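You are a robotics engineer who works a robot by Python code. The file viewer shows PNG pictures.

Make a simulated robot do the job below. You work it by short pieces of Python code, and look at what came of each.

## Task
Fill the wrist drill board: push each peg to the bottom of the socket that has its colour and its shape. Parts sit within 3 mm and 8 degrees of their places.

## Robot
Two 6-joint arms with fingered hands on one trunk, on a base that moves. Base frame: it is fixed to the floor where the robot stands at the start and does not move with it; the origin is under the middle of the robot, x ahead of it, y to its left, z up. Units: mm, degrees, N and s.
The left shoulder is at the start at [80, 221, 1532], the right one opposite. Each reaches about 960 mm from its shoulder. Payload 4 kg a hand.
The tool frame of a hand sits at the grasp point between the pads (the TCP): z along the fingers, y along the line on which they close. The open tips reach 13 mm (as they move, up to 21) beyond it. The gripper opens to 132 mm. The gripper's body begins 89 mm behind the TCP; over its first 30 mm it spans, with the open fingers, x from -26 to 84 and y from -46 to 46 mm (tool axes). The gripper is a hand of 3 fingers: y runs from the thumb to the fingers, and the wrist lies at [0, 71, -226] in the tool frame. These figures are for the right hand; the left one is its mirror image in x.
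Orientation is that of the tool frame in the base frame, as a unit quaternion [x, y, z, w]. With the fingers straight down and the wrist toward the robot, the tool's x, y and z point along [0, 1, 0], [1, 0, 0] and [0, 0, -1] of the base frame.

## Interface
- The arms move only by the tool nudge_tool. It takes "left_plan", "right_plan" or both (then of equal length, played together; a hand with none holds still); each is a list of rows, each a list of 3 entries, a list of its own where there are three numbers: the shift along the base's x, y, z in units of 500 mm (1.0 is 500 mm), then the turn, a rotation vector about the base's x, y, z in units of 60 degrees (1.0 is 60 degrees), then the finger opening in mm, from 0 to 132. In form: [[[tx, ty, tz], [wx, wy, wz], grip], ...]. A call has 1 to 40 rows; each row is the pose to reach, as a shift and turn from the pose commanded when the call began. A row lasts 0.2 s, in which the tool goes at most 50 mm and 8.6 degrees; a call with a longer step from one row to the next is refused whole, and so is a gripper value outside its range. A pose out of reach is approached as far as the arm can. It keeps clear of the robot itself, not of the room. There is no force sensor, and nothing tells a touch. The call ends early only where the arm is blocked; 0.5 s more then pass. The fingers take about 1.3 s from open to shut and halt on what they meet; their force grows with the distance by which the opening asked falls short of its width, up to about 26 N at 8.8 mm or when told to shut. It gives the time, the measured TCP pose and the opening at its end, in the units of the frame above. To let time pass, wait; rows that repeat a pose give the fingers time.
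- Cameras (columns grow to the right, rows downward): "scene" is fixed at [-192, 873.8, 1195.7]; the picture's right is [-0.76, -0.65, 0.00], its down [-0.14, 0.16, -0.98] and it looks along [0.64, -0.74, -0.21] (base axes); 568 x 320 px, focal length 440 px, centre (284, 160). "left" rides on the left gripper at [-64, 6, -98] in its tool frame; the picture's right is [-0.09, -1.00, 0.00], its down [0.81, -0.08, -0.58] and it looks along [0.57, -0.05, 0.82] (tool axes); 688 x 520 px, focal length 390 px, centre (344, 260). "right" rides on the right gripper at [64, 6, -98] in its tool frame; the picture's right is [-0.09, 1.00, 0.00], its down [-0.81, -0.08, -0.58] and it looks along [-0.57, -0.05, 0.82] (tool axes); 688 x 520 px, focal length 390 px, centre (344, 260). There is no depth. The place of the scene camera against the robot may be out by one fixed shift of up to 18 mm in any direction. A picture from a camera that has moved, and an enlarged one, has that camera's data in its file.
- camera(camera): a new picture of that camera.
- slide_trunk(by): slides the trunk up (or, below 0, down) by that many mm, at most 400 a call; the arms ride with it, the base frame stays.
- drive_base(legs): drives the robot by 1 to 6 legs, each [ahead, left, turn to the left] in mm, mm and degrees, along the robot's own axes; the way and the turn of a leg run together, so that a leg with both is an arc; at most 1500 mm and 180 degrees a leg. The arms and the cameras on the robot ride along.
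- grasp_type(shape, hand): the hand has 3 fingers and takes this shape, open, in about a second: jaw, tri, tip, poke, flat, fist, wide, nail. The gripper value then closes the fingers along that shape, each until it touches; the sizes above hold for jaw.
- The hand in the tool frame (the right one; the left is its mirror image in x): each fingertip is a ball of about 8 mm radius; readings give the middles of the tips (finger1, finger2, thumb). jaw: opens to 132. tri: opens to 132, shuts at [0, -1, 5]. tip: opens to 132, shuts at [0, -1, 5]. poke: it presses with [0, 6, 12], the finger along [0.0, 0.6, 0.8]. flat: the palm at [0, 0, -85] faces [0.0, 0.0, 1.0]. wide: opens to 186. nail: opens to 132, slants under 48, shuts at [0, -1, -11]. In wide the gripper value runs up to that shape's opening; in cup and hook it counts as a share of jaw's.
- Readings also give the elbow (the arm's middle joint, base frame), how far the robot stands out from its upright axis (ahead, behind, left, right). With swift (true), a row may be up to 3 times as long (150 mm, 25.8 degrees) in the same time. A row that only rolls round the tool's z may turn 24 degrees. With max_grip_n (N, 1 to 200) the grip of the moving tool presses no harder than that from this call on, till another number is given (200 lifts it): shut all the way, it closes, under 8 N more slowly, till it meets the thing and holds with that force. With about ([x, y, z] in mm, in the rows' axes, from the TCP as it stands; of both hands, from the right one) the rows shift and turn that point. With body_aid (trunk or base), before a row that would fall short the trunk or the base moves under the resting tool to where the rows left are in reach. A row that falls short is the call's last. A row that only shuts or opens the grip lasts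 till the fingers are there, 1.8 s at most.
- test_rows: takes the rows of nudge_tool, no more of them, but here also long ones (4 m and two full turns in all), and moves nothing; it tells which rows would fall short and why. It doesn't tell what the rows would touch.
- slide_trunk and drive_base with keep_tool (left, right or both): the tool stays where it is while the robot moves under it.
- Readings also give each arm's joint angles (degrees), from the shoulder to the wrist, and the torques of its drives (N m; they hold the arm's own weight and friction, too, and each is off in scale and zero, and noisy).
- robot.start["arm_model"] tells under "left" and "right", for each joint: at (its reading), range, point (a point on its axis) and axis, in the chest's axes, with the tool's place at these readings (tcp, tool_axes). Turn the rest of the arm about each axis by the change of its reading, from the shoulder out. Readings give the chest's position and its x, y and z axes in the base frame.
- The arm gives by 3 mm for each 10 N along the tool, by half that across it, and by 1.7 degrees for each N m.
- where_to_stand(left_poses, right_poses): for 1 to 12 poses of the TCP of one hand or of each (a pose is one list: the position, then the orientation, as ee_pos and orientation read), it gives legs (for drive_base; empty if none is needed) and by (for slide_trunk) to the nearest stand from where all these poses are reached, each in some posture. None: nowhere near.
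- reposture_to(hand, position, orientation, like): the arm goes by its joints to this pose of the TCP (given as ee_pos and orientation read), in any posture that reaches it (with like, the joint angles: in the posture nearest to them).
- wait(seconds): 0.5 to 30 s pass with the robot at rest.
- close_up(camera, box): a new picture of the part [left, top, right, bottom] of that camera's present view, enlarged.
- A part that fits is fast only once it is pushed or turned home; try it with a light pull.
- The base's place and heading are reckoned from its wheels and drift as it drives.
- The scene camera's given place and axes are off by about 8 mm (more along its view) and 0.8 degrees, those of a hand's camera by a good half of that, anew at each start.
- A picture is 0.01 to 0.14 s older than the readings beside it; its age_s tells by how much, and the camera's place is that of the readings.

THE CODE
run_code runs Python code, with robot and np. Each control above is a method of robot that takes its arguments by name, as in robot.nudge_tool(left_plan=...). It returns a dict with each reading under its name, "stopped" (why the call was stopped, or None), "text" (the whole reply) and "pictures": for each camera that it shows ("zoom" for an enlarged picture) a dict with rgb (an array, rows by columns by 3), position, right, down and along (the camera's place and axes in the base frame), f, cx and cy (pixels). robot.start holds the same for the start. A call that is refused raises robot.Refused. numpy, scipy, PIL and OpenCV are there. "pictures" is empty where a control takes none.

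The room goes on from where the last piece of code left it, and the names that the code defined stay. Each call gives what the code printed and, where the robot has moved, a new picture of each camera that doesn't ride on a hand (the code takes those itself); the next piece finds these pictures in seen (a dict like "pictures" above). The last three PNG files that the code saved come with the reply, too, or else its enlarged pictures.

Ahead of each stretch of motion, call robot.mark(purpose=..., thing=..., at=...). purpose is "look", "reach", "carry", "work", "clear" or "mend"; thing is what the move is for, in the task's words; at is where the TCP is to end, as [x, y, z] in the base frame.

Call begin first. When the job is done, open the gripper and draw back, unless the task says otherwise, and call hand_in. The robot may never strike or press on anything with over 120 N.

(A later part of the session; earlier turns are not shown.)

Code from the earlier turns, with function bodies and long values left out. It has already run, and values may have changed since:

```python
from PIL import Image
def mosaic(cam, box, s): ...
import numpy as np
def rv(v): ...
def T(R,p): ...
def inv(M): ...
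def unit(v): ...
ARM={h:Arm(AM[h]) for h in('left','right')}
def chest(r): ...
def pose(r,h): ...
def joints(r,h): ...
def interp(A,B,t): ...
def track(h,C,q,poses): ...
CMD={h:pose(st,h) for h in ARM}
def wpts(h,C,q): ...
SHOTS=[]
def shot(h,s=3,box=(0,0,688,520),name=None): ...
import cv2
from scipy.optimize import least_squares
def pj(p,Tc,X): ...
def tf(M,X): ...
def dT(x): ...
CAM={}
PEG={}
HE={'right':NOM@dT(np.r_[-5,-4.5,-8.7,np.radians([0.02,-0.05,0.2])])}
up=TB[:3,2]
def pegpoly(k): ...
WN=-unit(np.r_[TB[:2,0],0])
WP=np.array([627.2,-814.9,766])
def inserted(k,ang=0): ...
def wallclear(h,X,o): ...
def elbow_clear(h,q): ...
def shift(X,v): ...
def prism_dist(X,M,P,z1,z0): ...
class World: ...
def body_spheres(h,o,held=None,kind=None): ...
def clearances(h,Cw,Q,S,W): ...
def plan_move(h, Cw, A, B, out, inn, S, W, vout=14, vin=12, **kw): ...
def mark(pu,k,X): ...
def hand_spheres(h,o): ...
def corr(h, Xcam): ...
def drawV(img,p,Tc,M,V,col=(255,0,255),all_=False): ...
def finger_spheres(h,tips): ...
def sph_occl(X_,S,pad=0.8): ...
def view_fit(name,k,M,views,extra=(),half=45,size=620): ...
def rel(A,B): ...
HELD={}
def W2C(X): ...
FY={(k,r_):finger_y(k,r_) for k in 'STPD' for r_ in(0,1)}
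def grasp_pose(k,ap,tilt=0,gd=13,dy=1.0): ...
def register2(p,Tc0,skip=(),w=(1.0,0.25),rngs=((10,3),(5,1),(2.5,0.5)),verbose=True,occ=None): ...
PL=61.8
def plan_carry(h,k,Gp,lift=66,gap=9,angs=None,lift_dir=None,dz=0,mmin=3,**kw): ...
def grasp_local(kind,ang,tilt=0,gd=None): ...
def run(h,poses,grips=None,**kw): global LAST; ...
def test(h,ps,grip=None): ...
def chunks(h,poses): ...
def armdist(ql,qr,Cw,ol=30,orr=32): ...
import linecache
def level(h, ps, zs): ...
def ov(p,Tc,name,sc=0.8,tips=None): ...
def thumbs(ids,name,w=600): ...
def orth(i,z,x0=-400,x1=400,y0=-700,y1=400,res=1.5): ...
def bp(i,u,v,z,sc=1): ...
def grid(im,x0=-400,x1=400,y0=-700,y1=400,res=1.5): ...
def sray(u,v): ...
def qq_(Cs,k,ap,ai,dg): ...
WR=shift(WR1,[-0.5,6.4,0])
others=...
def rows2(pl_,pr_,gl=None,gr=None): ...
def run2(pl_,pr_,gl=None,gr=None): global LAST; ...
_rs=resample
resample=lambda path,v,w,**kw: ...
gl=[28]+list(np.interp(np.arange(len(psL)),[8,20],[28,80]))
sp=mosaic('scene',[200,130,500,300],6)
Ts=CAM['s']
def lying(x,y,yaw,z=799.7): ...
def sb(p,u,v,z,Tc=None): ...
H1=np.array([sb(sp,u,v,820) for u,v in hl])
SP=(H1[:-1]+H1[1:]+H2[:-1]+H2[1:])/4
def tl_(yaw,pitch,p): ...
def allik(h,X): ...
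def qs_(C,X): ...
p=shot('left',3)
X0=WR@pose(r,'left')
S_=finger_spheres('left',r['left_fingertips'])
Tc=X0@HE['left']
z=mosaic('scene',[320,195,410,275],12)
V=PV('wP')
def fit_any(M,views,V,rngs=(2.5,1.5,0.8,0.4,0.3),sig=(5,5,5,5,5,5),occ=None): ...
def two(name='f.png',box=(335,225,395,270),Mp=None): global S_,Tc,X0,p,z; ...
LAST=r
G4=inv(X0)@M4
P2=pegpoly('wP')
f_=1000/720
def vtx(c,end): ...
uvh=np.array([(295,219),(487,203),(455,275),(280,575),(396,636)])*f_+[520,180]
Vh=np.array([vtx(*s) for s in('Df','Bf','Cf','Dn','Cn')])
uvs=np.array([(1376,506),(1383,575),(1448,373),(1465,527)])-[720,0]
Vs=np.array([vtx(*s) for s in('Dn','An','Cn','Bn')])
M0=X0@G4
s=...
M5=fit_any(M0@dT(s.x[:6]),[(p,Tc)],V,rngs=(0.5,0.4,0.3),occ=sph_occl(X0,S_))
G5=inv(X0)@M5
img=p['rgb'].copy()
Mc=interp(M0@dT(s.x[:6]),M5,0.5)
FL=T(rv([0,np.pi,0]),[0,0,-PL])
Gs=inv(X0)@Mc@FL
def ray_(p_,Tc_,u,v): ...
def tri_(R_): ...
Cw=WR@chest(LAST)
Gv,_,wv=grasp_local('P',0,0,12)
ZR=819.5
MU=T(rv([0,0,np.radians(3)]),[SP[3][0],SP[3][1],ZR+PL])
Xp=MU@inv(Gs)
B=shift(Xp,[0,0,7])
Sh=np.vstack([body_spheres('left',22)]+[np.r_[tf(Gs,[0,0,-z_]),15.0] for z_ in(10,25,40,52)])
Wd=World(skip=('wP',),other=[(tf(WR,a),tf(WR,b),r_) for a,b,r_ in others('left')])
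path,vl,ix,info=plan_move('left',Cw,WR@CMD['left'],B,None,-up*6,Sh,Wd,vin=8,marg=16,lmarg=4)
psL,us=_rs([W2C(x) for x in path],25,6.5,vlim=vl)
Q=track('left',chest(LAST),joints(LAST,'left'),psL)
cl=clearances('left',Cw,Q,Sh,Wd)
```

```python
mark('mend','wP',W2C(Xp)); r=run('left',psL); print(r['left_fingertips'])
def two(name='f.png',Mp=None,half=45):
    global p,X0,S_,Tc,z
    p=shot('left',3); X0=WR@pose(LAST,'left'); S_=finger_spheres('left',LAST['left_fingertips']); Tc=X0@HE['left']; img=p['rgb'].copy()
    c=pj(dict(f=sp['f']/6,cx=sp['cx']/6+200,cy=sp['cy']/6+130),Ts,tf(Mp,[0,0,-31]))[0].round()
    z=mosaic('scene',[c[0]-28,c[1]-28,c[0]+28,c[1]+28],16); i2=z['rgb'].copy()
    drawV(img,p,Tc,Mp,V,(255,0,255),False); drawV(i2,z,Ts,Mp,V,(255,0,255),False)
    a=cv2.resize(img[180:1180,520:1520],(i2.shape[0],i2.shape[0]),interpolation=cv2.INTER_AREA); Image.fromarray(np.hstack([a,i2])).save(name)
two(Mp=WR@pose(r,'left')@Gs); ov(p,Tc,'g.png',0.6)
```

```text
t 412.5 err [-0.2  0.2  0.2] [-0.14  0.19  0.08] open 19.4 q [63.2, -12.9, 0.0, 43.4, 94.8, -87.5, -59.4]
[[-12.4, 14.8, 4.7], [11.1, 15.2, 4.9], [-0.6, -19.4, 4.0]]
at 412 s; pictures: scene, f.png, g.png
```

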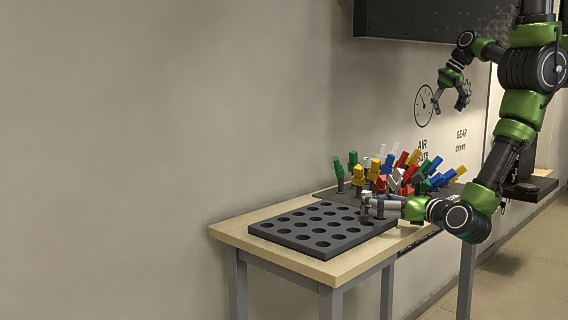

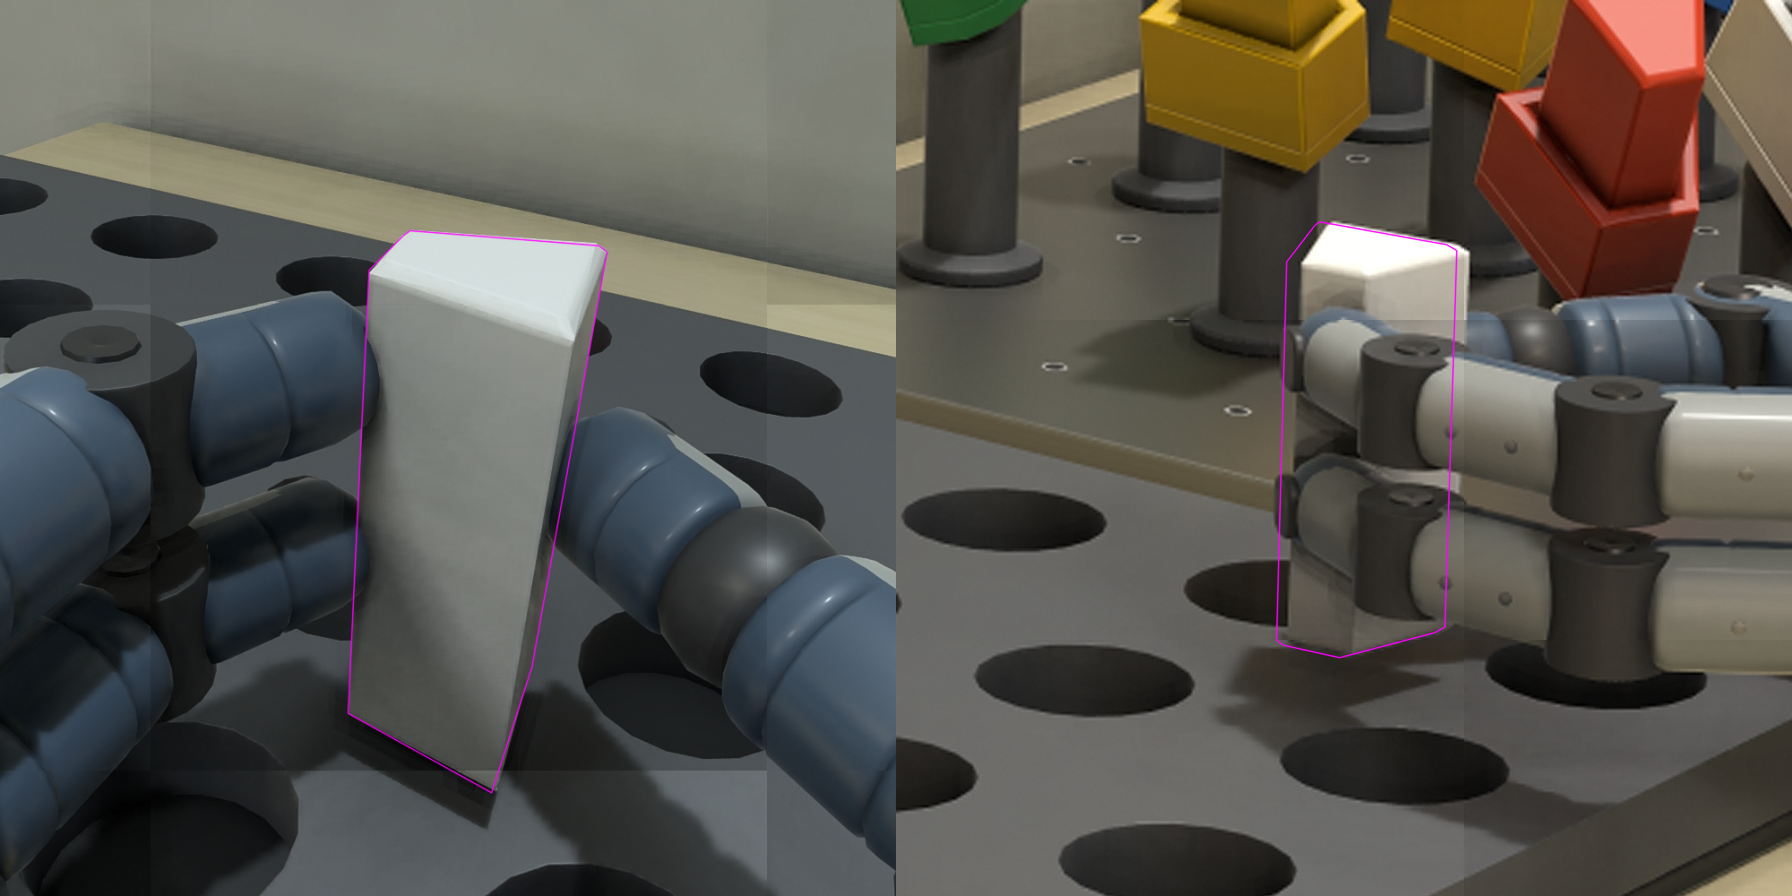

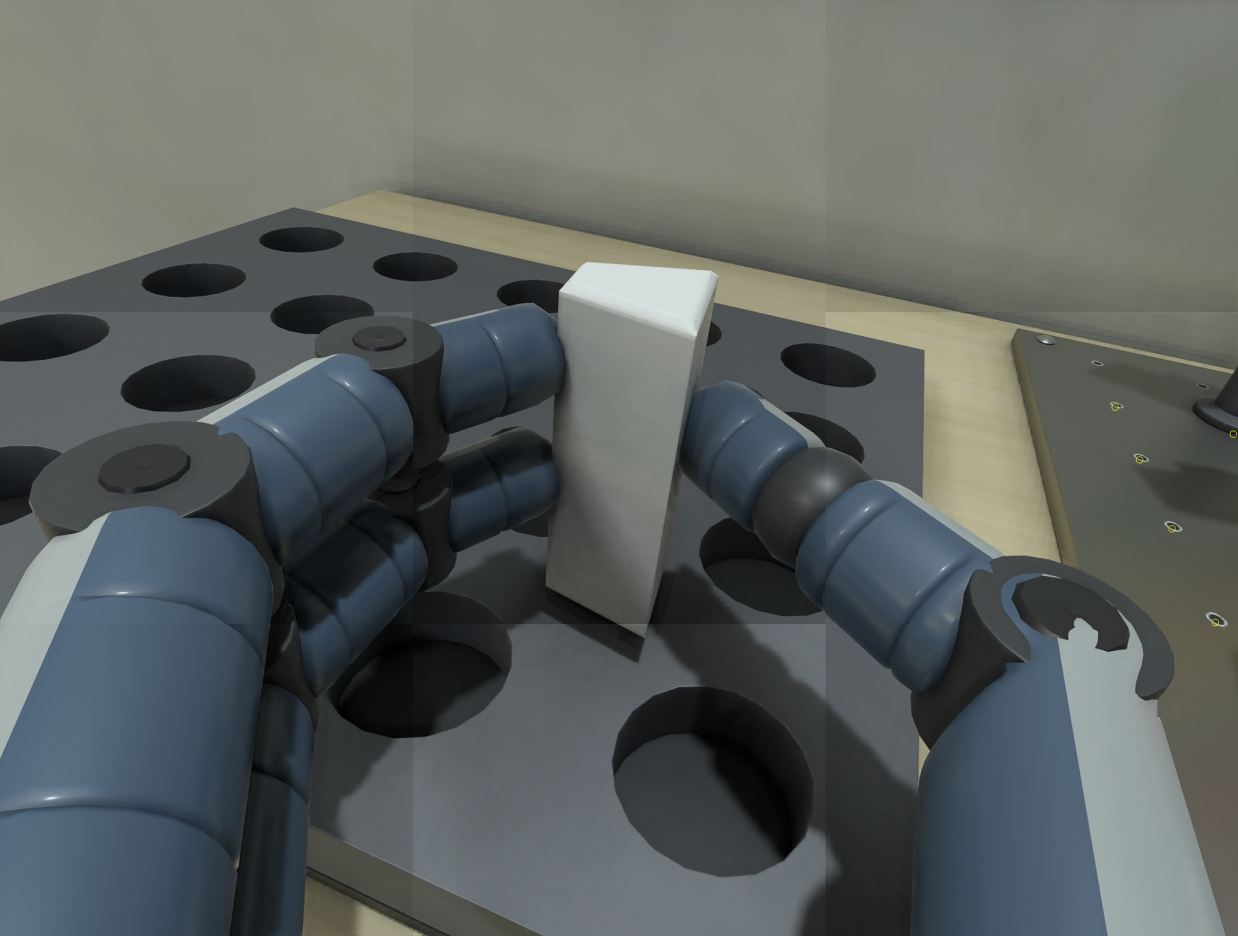

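```python
PEG['wP']=X0@Gs; so=sph_occl(X0,S_)
Tc2=register2(p,Tc,skip=('wP',),w=(2,0.25),occ=so); Xc=Tc2@inv(HE['left']); print('hand true - read',(Xc[:3,3]-X0[:3,3]).round(1))
Mu=fit_any(shift(X0@Gs,[-1.5,0,0]),[(p,Tc2),(z,Ts)],V,rngs=(1.2,0.8,0.5,0.3),occ=so)
print('bottom centre',tf(Mu,[0,0,-PL]).round(1),'axis',np.degrees(Mu[:2,2]).round(2),'corners z',tf(Mu,V[12:])[:,2].round(1))
print('rack corners seen',sb(p,293/.6,208/.6,ZR,Tc2),sb(p,924/.6,350/.6,ZR,Tc2),'hole',sb(p,712/.6,781/.6,ZR,Tc2),H1[4])
img=p['rgb'].copy(); i2=z['rgb'].copy(); drawV(img,p,Tc2,Mu,V,(255,0,255),True); drawV(i2,z,Ts,Mu,V,(255,0,255),False)
Image.fromarray(np.hstack([cv2.resize(img[300:1196,600:1496],(896,896)),i2])).save('f.png')
```

```text
reg 101 dots 4 n 9 med 0.03 shift [-0.21  0.7  -0.73] [-0.06 -0.14 -0.07] sd [0.89 0.72 0.67]
hand true - read [-1.2  0.1 -0.3]
n [169, 121] inl [168, 109] sd [0.04 0.03 0.02] [0.04 0.05 0.11]
bottom centre [352.6 -35.7 826.9] axis [-0.62 -0.13] corners z [826.8 827.  827.  826.9]
rack corners seen [533.6 183.7 819.5] [ 525.9 -104.2  819.5] hole [324.2 -65.  819.5] [325.5 -62.9 820. ]
at 412 s; pictures: f.png
```

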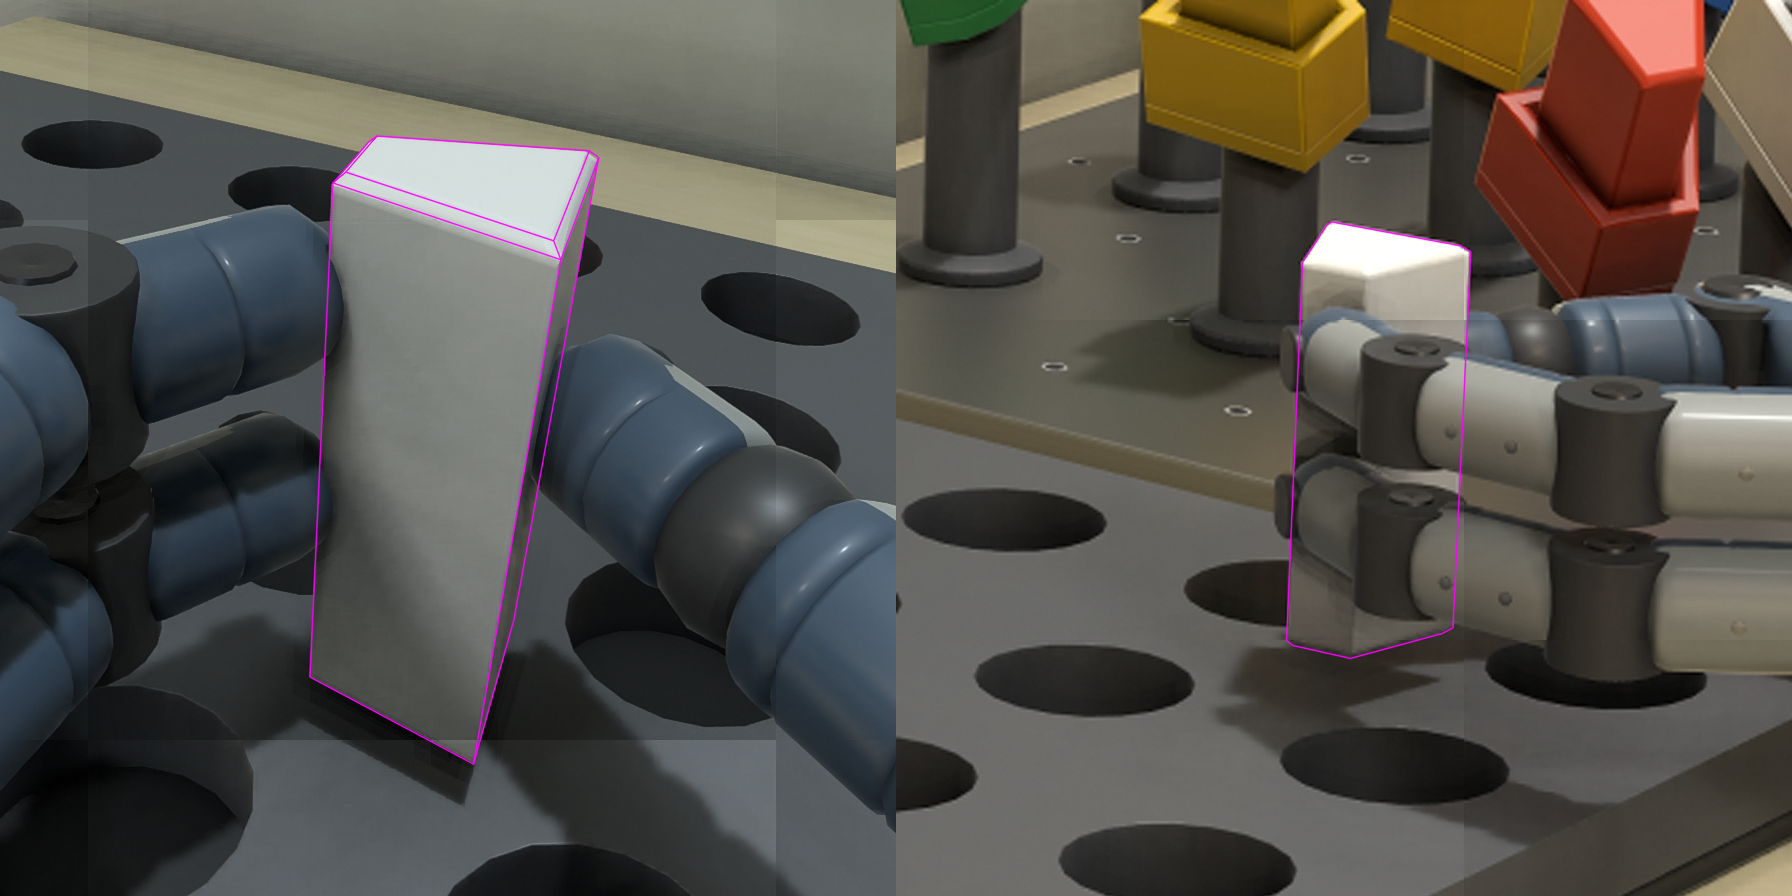

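```python
Gs=inv(Xc)@Mu; A=CMD['left']; mark('mend','wP',shift(A,[0,0,-7.9])); r=run('left',[shift(A,[0.5*t,-0.5*t,-7.9*t]) for t in(0.35,0.7,0.92,1.0)]); print(r['left_opening'],r['left_fingertips'])
Mp=shift(Mu,[0.5,-0.5,-7.3]); two(Mp=Mp); so=sph_occl(X0,S_); PEG['wP']=Mp
Tc2=register2(p,Tc,skip=('wP',),w=(2,0.25),occ=so); Xc=Tc2@inv(HE['left'])
Mu2=fit_any(Mp,[(p,Tc2),(z,Ts)],V,rngs=(1.2,0.8,0.5,0.3),occ=so)
print('bottom centre',tf(Mu2,[0,0,-PL]).round(1),'axis',np.degrees(Mu2[:2,2]).round(2),'slip',rel(Gs,inv(Xc)@Mu2))
```

```text
t 413.5 err [-0.8  1.4 -0. ] [-0.14  0.19  0.08] open 19.5 q [62.8, -10.7, 0.0, 38.7, 95.1, -87.5, -61.9]
19.5 [[-12.4, 14.8, 4.7], [11.1, 15.2, 4.9], [-0.6, -19.4, 4.0]]
reg 102 dots 3 n 7 med 0.05 shift [ 0.43 -0.3  -0.06] [-0.11 -0.08 -0.03] sd [1.12 0.77 0.92]
n [171, 109] inl [169, 96] sd [0.03 0.03 0.02] [0.04 0.06 0.11]
bottom centre [353.6 -35.5 819.3] axis [-0.42  0.  ] slip xyz [0.07 0.06 0.07] rot [-0.1   0.18 -0.17]
at 413 s; pictures: scene, f.png
```

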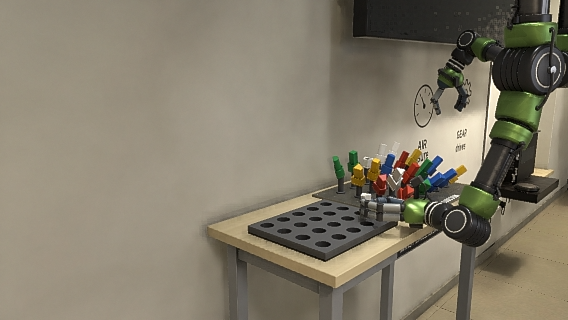

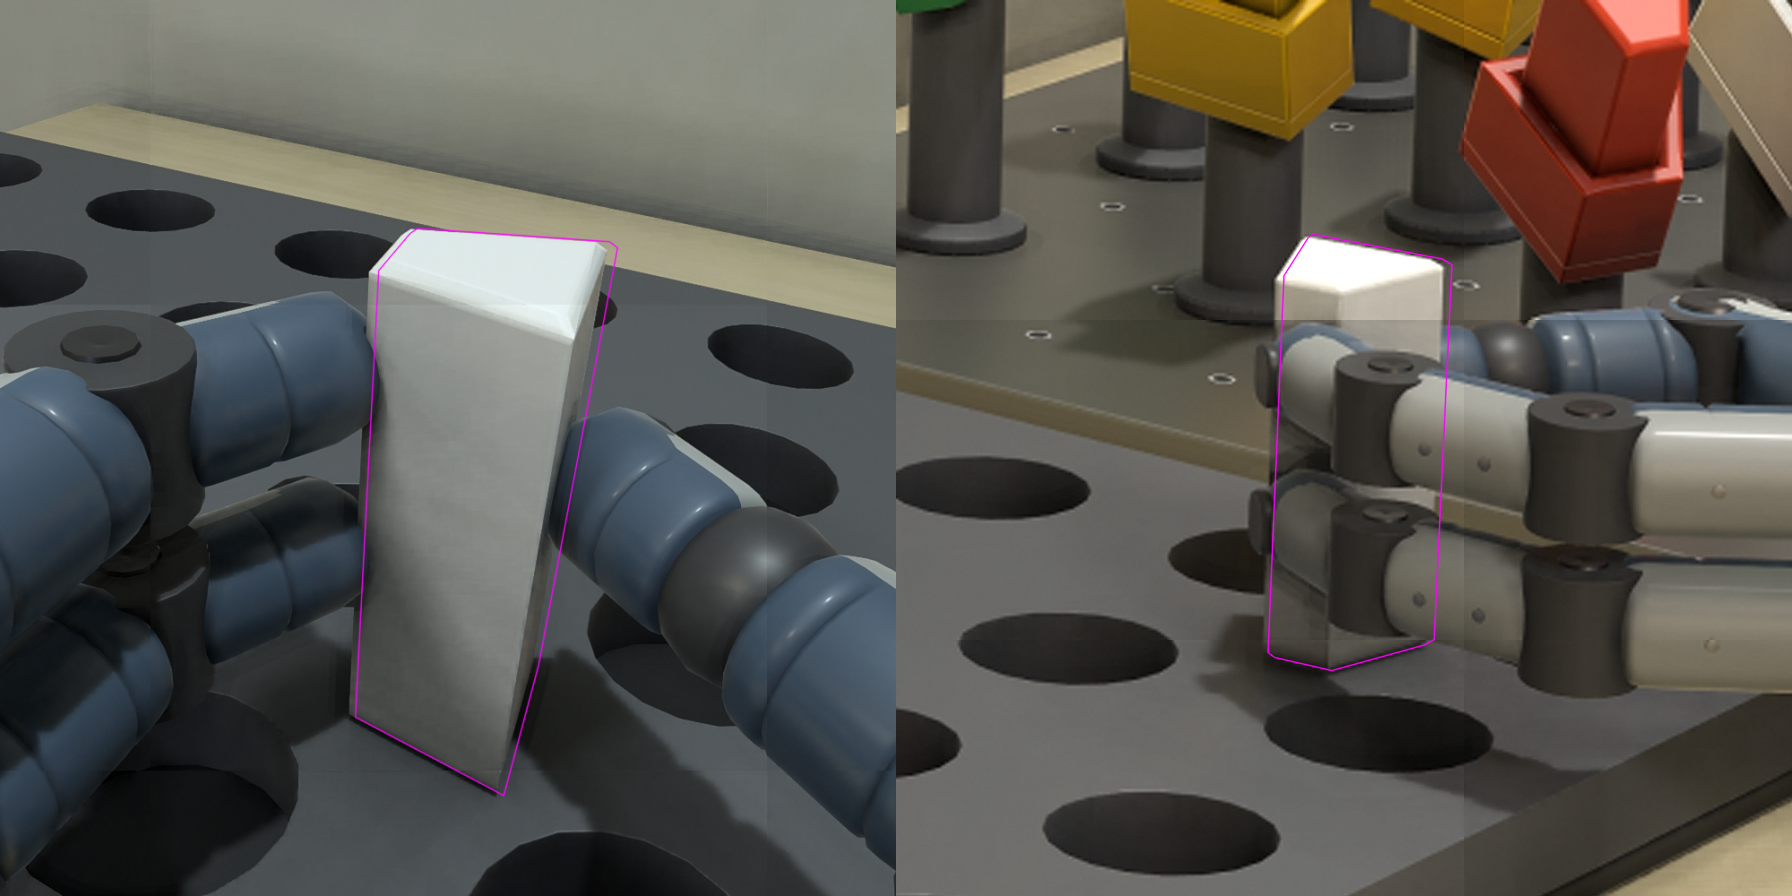

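```python
A=shift(CMD['left'],[0,0,-0.4]); mark('mend','wP',A); r=run('left',[A,A],[0,44]); print(r['left_opening'],r['left_fingertips'])
two(Mp=Mu2); so=sph_occl(X0,S_)
Tc2=register2(p,Tc,skip=('wP',),w=(2,0.25),occ=so); Xc=Tc2@inv(HE['left'])
Mu3=fit_any(Mu2,[(p,Tc2),(z,Ts)],V,rngs=(2.5,1.5,0.8,0.5,0.3),occ=so)
print('bottom centre',tf(Mu3,[0,0,-PL]).round(1),'axis',np.degrees(Mu3[:2,2]).round(2),'yaw',np.degrees(np.arctan2(Mu3[1,0],Mu3[0,0])).round(1))
```

```text
t 414.8 err [-1.1  1.6 -0.3] [-0.16  0.35  0.08] open 44.6 q [63.1, -10.3, 0.0, 37.9, 94.9, -87.7, -62.3]
44.6 [[-12.6, 29.5, 5.2], [12.1, 30.3, 5.1], [0.0, -31.1, 3.8]]
reg 103 dots 3 n 7 med 0.03 shift [ 0.12  0.38 -0.27] [-0.04 -0.04 -0.01] sd [1.13 0.76 0.93]
n [234, 96] inl [230, 80] sd [0.03 0.02 0.02] [0.04 0.07 0.09]
bottom centre [353.4 -35.1 819.6] axis [-0.37 -0.01] yaw 5.5
at 415 s; pictures: scene, f.png
```

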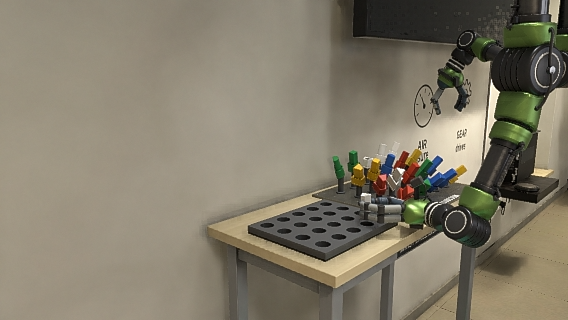

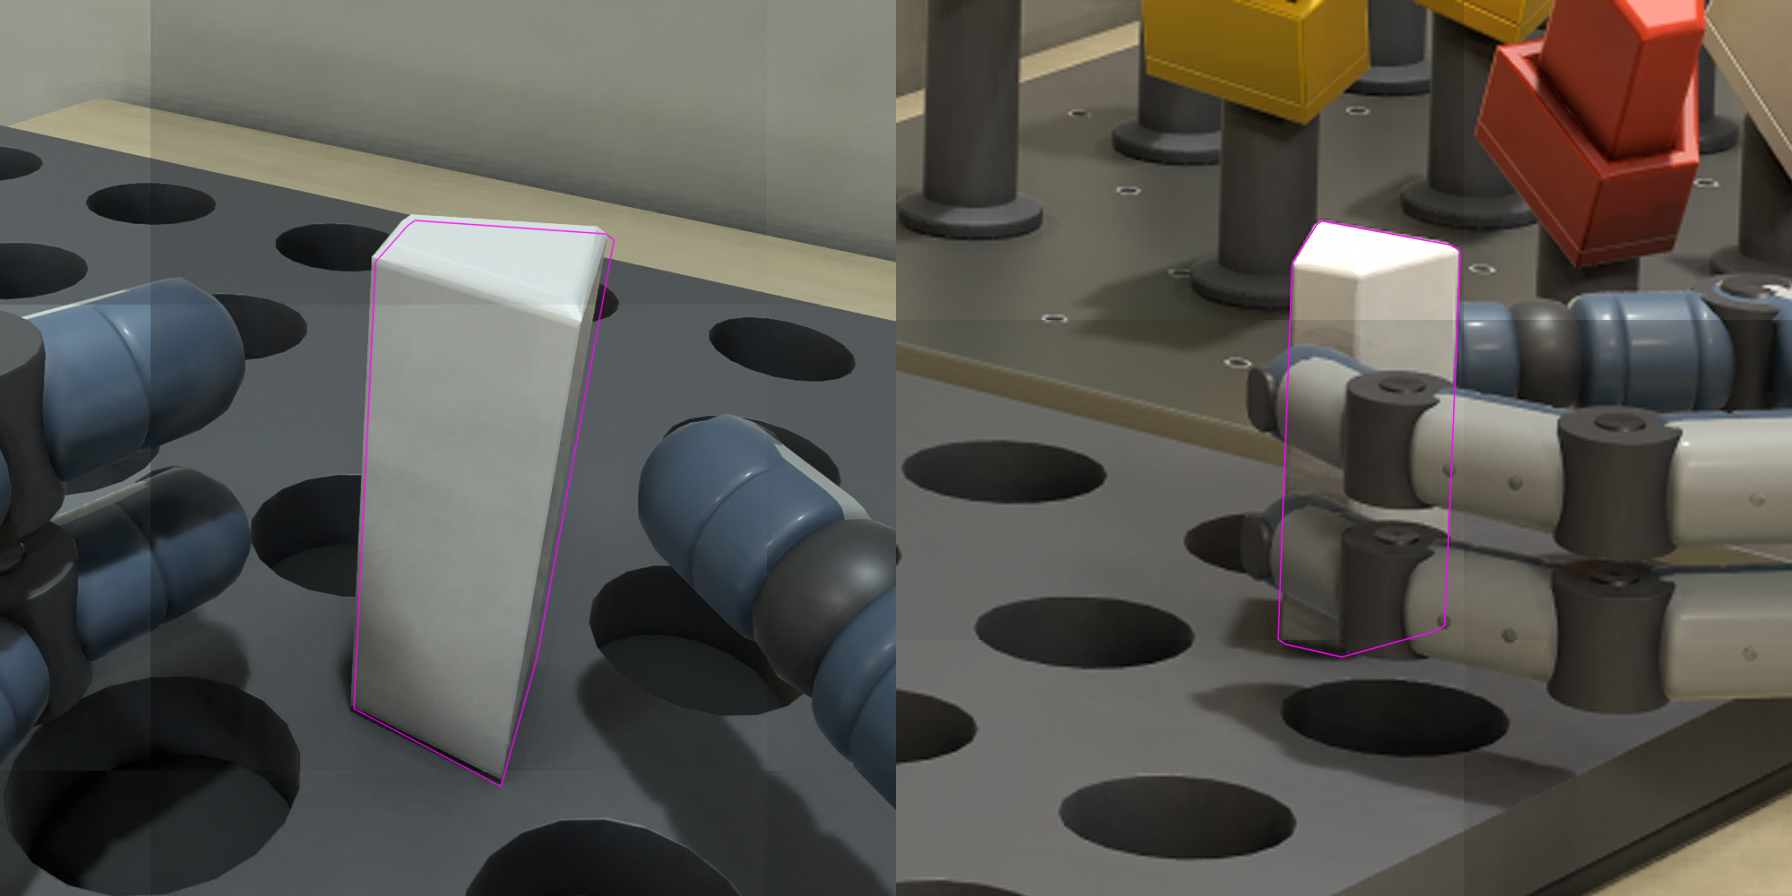

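```python
import re
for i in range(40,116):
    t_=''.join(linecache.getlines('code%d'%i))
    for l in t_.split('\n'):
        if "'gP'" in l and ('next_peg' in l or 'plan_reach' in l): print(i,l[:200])
for i in range(39,45): print(i,SHOTS[i]['read']['right_opening'],SHOTS[i]['read']['right_fingertips'])
yawp=np.arctan2(Mu3[1,0],Mu3[0,0]); c=tf(Mu3,[0,0,-31]); PEG['wP']=T(rv([0,0,yawp]),[c[0],c[1],ZR+PL])
XV,wv=grasp_pose('wP',0,0,13,1.0); B=shift(XV,up*(13+13+4)); A=WR@CMD['left']; print(XV[:3,3].round(1),qs_(Cw,XV),qs_(Cw,B),FY)
path=[]
for t in np.linspace(0,1,60):
    X=interp(A,B,t); X[2,3]=A[2,3]+(B[2,3]-A[2,3])*(1-(1-t)**1.6); path.append(X)
psL,us=_rs([W2C(x) for x in path],20,7.0); psL[-1]=W2C(B); gl=list(np.interp(us,[0,10,45,59],[46,54,54,40])); print(len(psL),test('left',psL))
Q=track('left',chest(LAST),joints(LAST,'left'),psL); Wd=World(skip=('wP',),other=[(tf(WR,a),tf(WR,b),r_) for a,b,r_ in others('left')]); cl=clearances('left',Cw,Q,body_spheres('left',54),Wd)
for X,q,d,c_,g in zip(psL,Q,cl[0],cl[3],gl):
    S=hand_spheres('left',g); print((WR@X)[:3,3].round(),np.degrees(q).round(),'near',round(d),'col',round(c_),'peg',(prism_dist(tf(WR@X,S[:,:3]),PEG['wP'],pegpoly('wP'),0,-PL)-S[:,3]).min().round(1),round(g))
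```

```text
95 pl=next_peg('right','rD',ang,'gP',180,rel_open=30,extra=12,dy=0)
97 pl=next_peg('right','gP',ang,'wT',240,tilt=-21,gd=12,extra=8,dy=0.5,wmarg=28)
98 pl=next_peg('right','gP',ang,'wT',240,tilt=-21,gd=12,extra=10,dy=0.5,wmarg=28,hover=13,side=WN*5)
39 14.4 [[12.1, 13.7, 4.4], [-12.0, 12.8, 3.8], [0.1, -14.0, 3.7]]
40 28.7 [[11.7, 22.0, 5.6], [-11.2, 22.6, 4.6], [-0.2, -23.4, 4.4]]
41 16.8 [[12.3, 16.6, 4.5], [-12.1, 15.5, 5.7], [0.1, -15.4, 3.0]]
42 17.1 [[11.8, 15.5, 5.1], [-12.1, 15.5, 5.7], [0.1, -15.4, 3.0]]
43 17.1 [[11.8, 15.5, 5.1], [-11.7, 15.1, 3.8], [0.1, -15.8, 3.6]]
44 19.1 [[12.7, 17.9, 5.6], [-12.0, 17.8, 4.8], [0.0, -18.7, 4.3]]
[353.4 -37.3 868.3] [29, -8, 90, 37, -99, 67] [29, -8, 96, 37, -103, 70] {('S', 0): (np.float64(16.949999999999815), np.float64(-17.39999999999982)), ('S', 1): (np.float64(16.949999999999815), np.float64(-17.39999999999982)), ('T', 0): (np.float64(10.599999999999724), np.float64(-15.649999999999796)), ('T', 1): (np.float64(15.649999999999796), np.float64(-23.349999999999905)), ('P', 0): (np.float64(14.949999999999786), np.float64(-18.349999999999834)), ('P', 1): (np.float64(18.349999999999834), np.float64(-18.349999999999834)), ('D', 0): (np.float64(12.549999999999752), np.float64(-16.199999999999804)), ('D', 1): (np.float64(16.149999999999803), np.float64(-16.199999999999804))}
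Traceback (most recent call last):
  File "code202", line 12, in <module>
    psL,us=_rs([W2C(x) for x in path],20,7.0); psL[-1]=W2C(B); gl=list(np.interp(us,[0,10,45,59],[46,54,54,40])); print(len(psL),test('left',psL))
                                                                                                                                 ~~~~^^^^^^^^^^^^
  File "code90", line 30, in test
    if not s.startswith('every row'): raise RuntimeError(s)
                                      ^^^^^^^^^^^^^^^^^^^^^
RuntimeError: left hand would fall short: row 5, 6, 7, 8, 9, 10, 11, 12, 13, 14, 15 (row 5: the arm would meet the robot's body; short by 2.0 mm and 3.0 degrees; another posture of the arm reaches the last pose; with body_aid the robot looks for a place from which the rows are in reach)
at 415 s; pictures: scene
```

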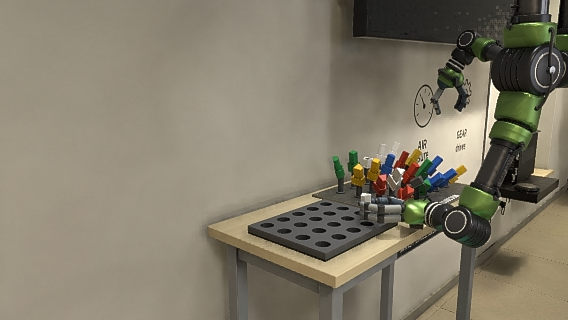

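```python
Q=track('left',chest(LAST),joints(LAST,'left'),psL); print([round(elbow_clear('left',q)) for q in Q])
def mk(yb,ry,sy=0):
    path=[]
    for t in np.linspace(0,1,60):
        X=interp(A,B,t); b=np.sin(np.pi*t); X[2,3]=A[2,3]+(B[2,3]-A[2,3])*(1-(1-t)**1.6); X[1,3]+=sy*b
        X[:3,:3]=rv([0,0,np.radians(yb*b)])@rv([np.radians(ry*b),0,0])@X[:3,:3]; path.append(X)
    return path
for yb,ry in((-10,0),(-15,0),(-20,0),(0,-10),(-10,-10),(-10,-15),(-15,-15),(0,-20)):
    path=mk(yb,ry); ps,us=_rs([W2C(x) for x in path],20,7.0); Q=track('left',chest(LAST),joints(LAST,'left'),ps); gl=np.interp(us,[0,10,45,59],[46,54,54,40])
    pc=min((prism_dist(tf(WR@X,hand_spheres('left',g)[:,:3]),PEG['wP'],pegpoly('wP'),0,-PL)-hand_spheres('left',g)[:,3]).min() for X,g in zip(ps,gl))
    print(yb,ry,len(ps),'elbow',round(min(elbow_clear('left',q) for q in Q)),'lim',round(min(ARM['left'].marg(q) for q in Q)),'peg',round(pc,1))
```

```text
[137, 114, 94, 79, 67, 57, 52, 53, 61, 76, 95, 118, 141, 159, 170]
-10 0 16 elbow 76 lim 12 peg 11.8
-15 0 16 elbow 87 lim 12 peg 11.8
-20 0 17 elbow 99 lim 12 peg 11.8
0 -10 16 elbow 76 lim 12 peg 11.5
-10 -10 16 elbow 99 lim 12 peg 11.7
-10 -15 16 elbow 108 lim 12 peg 11.7
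-15 -15 17 elbow 117 lim 11 peg 11.6
0 -20 17 elbow 95 lim 12 peg 10.1
at 415 s; pictures: none, as the robot has not moved
```

```python
path=mk(-12,-14); psL,us=_rs([W2C(x) for x in path],20,7.0); psL[-1]=W2C(B); gl=list(np.interp(us,[0,10,45,59],[48,54,54,40])); print(len(psL),test('left',psL))
Q=track('left',chest(LAST),joints(LAST,'left'),psL); Wd=World(skip=('wP',),other=[(tf(WR,a),tf(WR,b),r_) for a,b,r_ in others('left')]); cl=clearances('left',Cw,Q,body_spheres('left',54),Wd)
print(cl[0].round(),cl[3].round()); assert cl[0].min()>3 and cl[3].min()>25
mark('mend','wP',W2C(XV)); r=run('left',psL,gl); print(r['left_fingertips'])
two(Mp=PEG['wP']); so=sph_occl(X0,S_)
Tc2=register2(p,Tc,skip=('wP',),w=(2,0.25),occ=so); Xc=Tc2@inv(HE['left'])
M=fit_any(PEG['wP'],[(p,Tc2),(z,Ts)],V,rngs=(2.5,1.5,0.8,0.5,0.3),sig=(2,2,0.5,0.3,0.3,2),occ=so); print('peg moved',rel(PEG['wP'],M),'tool-cmd',rel(WR@CMD['left'],Xc))
view_fit('g.png','wP',M,[(p,Tc2),(z,Ts)],half=60)
```

```text
16 every row is in reach calls 1 steps 3.6 7.1 turn 91.0
[13. 20. 23. 25. 28. 30. 33. 37. 41. 45. 50. 54. 59. 63. 65. 66.] [70. 55. 45. 40. 37. 35. 35. 37. 41. 46. 52. 59. 68. 79. 89. 95.]
t 418.4 err [-0.3  0.8 -0.7] [ 0.02 -0.27  0.22] open 39.8 q [29.7, -9.0, 0.0, 96.7, 37.2, -103.1, 69.5]
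[[-11.8, 27.6, 4.9], [11.9, 28.0, 5.4], [-0.4, -28.4, 4.4]]
reg 104 dots 4 n 43 med 0.26 shift [ 0.26 -0.45 -0.53] [-0.21 -0.11  0.1 ] sd [0.34 0.41 0.23]
n [235, 155] inl [210, 130] sd [0.03 0.02 0.04] [0.04 0.05 0.1 ]
peg moved xyz [ 0.23 -0.38  0.32] rot [-0.04  0.11  0.59] tool-cmd xyz [-0.09  0.79  0.26] rot [-0.01 -0.06 -0.07]
at 418 s; pictures: scene, f.png, g.png
```

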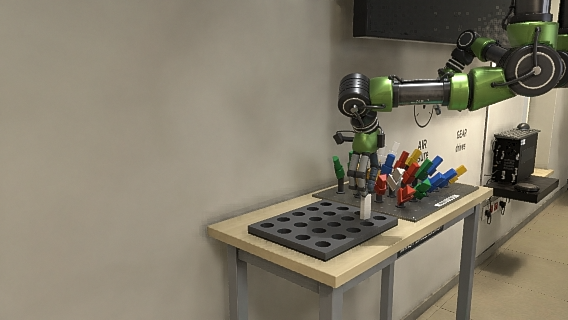

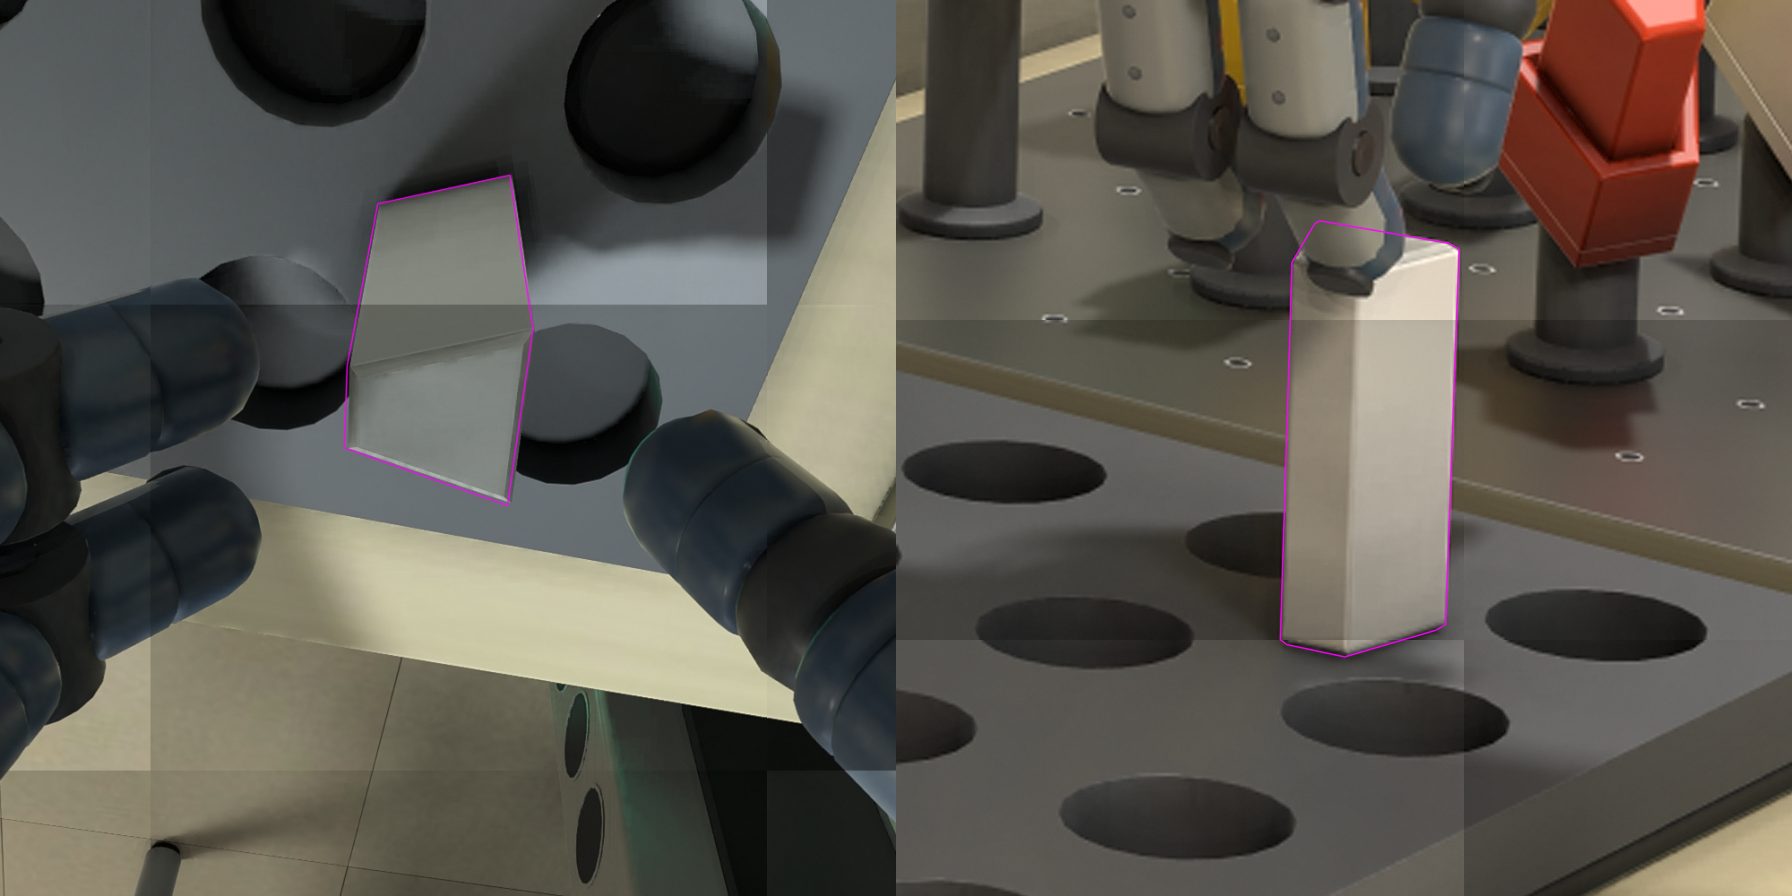

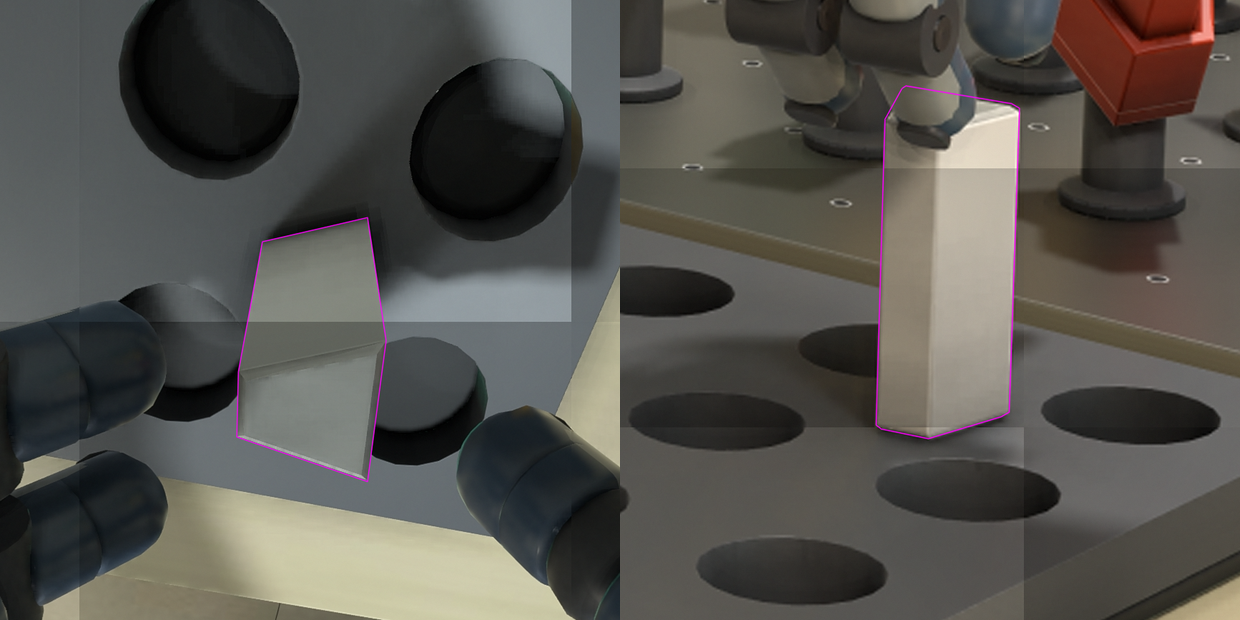

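```python
PEG['wP']=M; G,rev,w=grasp_local('P',0,0,13); X=M@G@T(np.eye(3),[0,-1.0,0]); Xg=corr('left',W2C(Xc))(W2C(X)); dz=CMD['left'][2,3]-Xg[2,3]
ps=[shift(Xg,[0,0,dz*(1-t)]) for t in(0.13,0.4,0.72,0.93,1.0)]
mark('mend','wP',Xg); r=run('left',ps+[Xg]*4,[37,34,31,30,30,0,0,0,0],max_grip_n=15); print(r['left_fingertips'])
Gp=inv(X)@M; two(Mp=WR@pose(r,'left')@Gp); so=sph_occl(X0,S_)
Tc2=register2(p,Tc,skip=('wP',),w=(1,0.25),occ=so); Xc=Tc2@inv(HE['left'])
M2=fit_any(Xc@Gp,[(p,Tc2),(z,Ts)],V,rngs=(3,2,1.2,0.8,0.5,0.3),occ=so); print('slip',rel(Gp,inv(Xc)@M2)); view_fit('g.png','wP',M2,[(p,Tc2),(z,Ts)],half=50)
print('tips in peg frame',tf(inv(M2)@Xc,np.array(r['left_fingertips'])).round(1))
```

```text
t 421.5 err [0.4 1.4 0.3] [ 0.07 -0.09  0.15] open 14.3 q [29.4, -8.1, 0.0, 90.8, 36.7, -98.9, 67.3]
[[-11.4, 11.7, 3.6], [12.2, 11.7, 3.5], [-0.6, -12.0, 2.1]]
reg 105 dots 3 n 33 med 0.19 shift [ 0.4   0.22 -0.64] [-0.06 -0.14 -0.03] sd [0.28 0.31 0.27]
n [152, 121] inl [142, 109] sd [0.04 0.02 0.04] [0.04 0.06 0.1 ]
slip xyz [-0.78  4.02  0.3 ] rot [-5.22  0.06 -0.02]
tips in peg frame [[ 12.2   7.  -16.3]
 [-11.4   7.  -16.2]
 [  1.4 -16.7 -17. ]]
at 422 s; pictures: scene, f.png, g.png
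```

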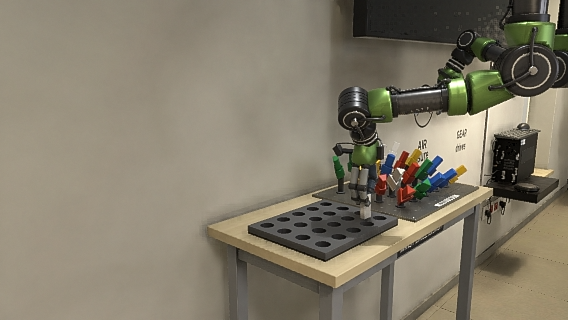

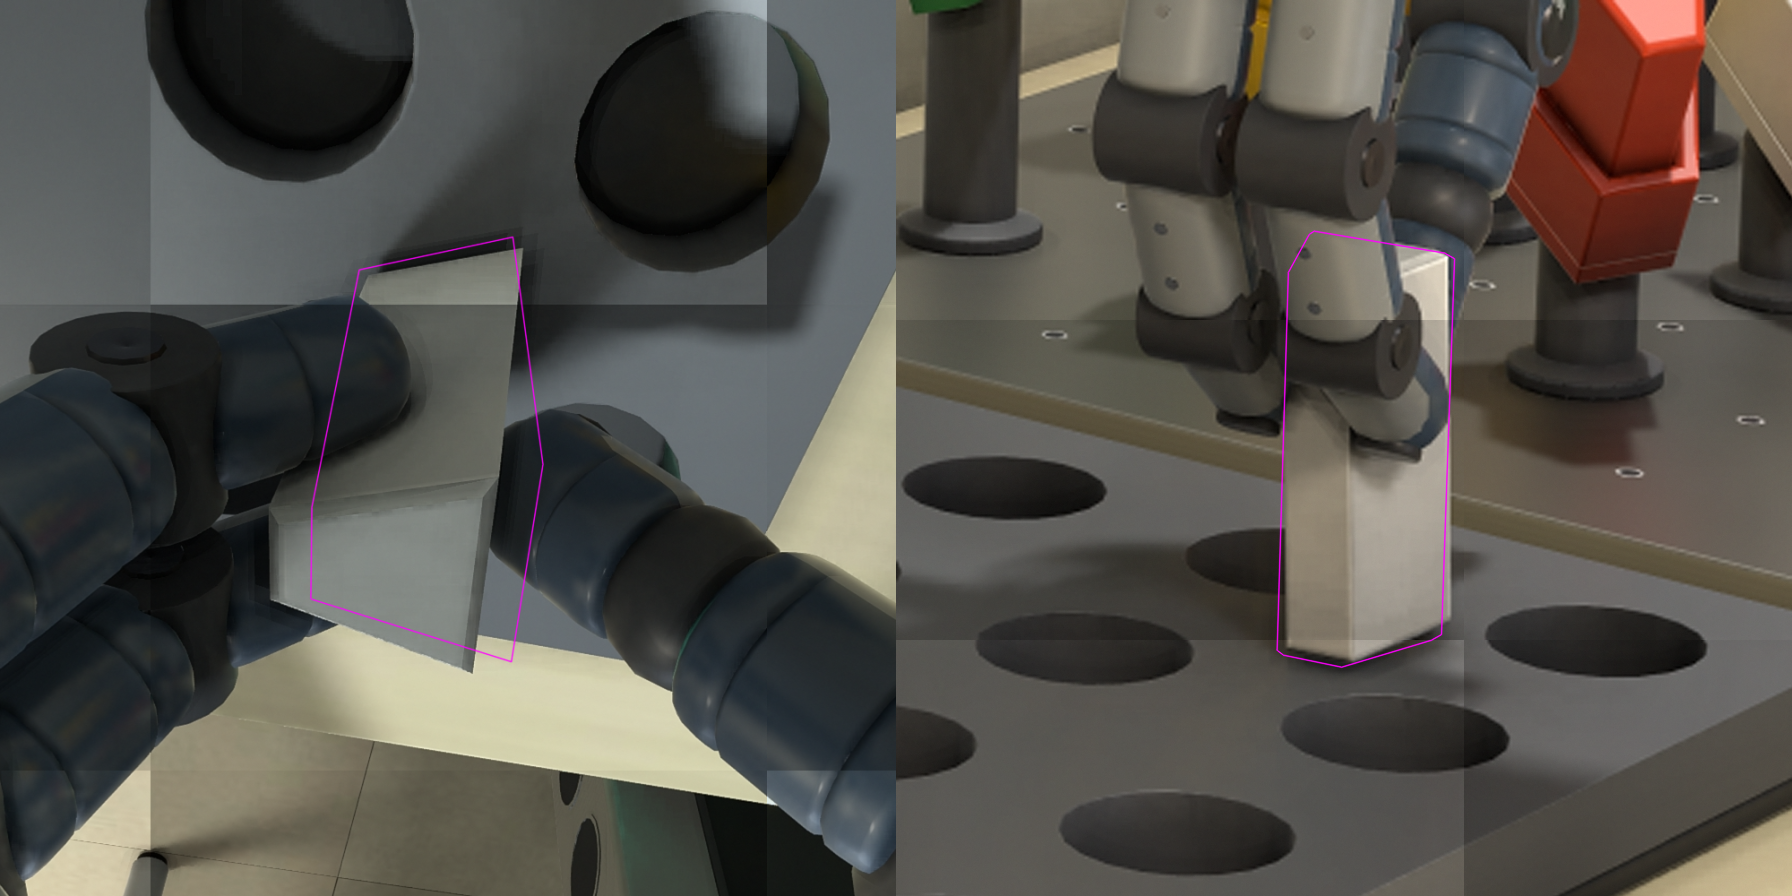

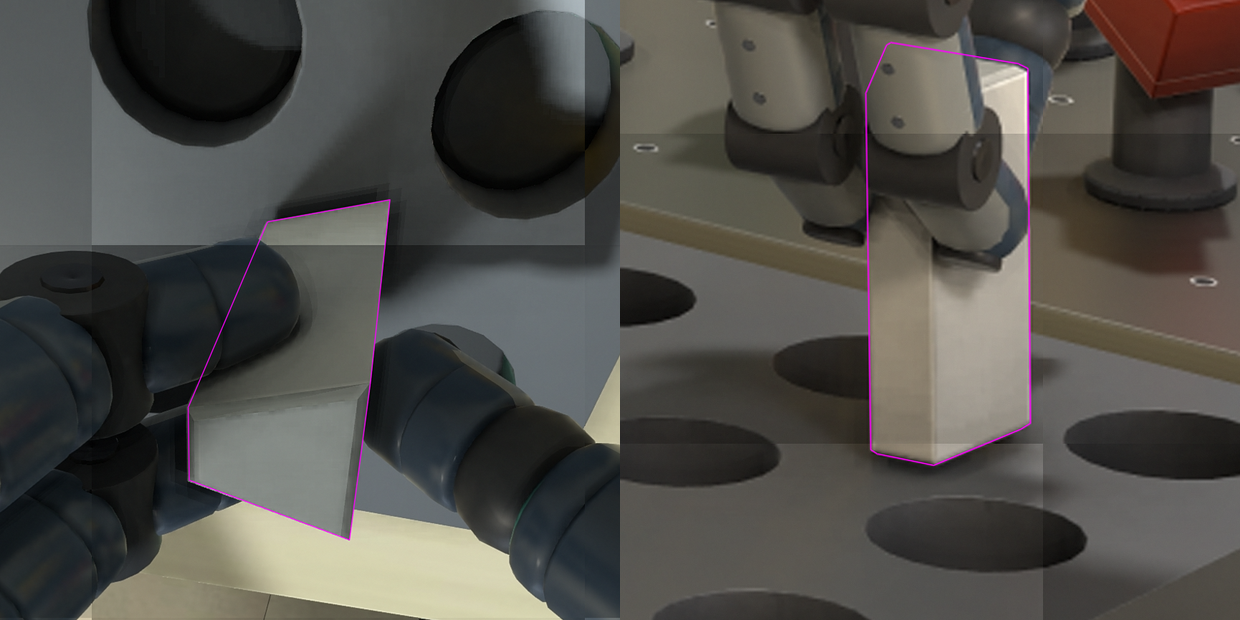

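```python
Gp=inv(Xc)@M2; HELD['left']=('wP',Gp)
ps_,ang=plan_carry('left','wP',Gp,lift=35,gap=9)
print([x[:3,3].round().tolist() for x in ps_],chunks('left',ps_)); Cw=WR@chest(LAST)
Q=track('left',chest(LAST),joints(LAST,'left'),ps_); print(np.degrees(Q).round()[::2],min(elbow_clear('left',q) for q in Q),min(armdist(q,joints(LAST,'right'),Cw) for q in Q))
print([round(wallclear('left',WR@X,16)) for X in ps_],wpts('left',Cw,Q[-1])[[2,4]].round())
X=inserted('wP',0)@inv(Gp); S=hand_spheres('left',30); print(((tf(X,S[:,:3])-WP)@WN-S[:,3]).round())
```

```text
option 0 q [-23.  18.  68.  31. -68. 109.] margin 41 wall 18
{'near': 0, 'near_mid': 22, 'wall': 21, 'far': 30, 'col': 85, 'lim': 11, 'q6': -74, 'len': 410, 'zmax': 993, 'cost': 328}
ang 0 rows 16 every row is in reach calls 1 steps 43.7 1.7 turn 9.0 near at bottom {}
[[353.0, -45.0, 878.0], [353.0, -45.0, 892.0], [355.0, -48.0, 911.0], [364.0, -70.0, 923.0], [378.0, -100.0, 936.0], [397.0, -136.0, 951.0], [414.0, -173.0, 968.0], [433.0, -209.0, 984.0], [461.0, -241.0, 992.0], [483.0, -278.0, 992.0], [488.0, -316.0, 981.0], [505.0, -341.0, 973.0], [521.0, -359.0, 969.0], [534.0, -372.0, 965.0], [538.0, -375.0, 956.0], [539.0, -375.0, 951.0]] [(0, 16)]
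[[  29.   -8.   92.   37. -100.   68.]
 [  28.   -9.   99.   38. -104.   72.]
 [  18.  -10.  104.   39. -100.   83.]
 [   3.   -8.  108.   37.  -93.   97.]
 [  -9.   -1.  105.   34.  -89.  105.]
 [ -19.    5.   96.   30.  -81.  112.]
 [ -22.   13.   84.   30.  -76.  113.]
 [ -23.   17.   76.   30.  -73.  113.]] 160.56607503464133 225
[209, 209, 207, 198, 184, 166, 150, 132, 105, 83, 77, 58, 39, 25, 21, 20] [[ 199. -183. 1204.]
 [ 515. -318. 1180.]]
[106. 107. 107. 109. 108. 110. 109.  82.  83.  83.  85.  85.  86.  85.
  89.  88.  87.  87.  85.  89.  91.  65.  18.  48.  75.  75.  58.]
at 422 s; pictures: scene
```

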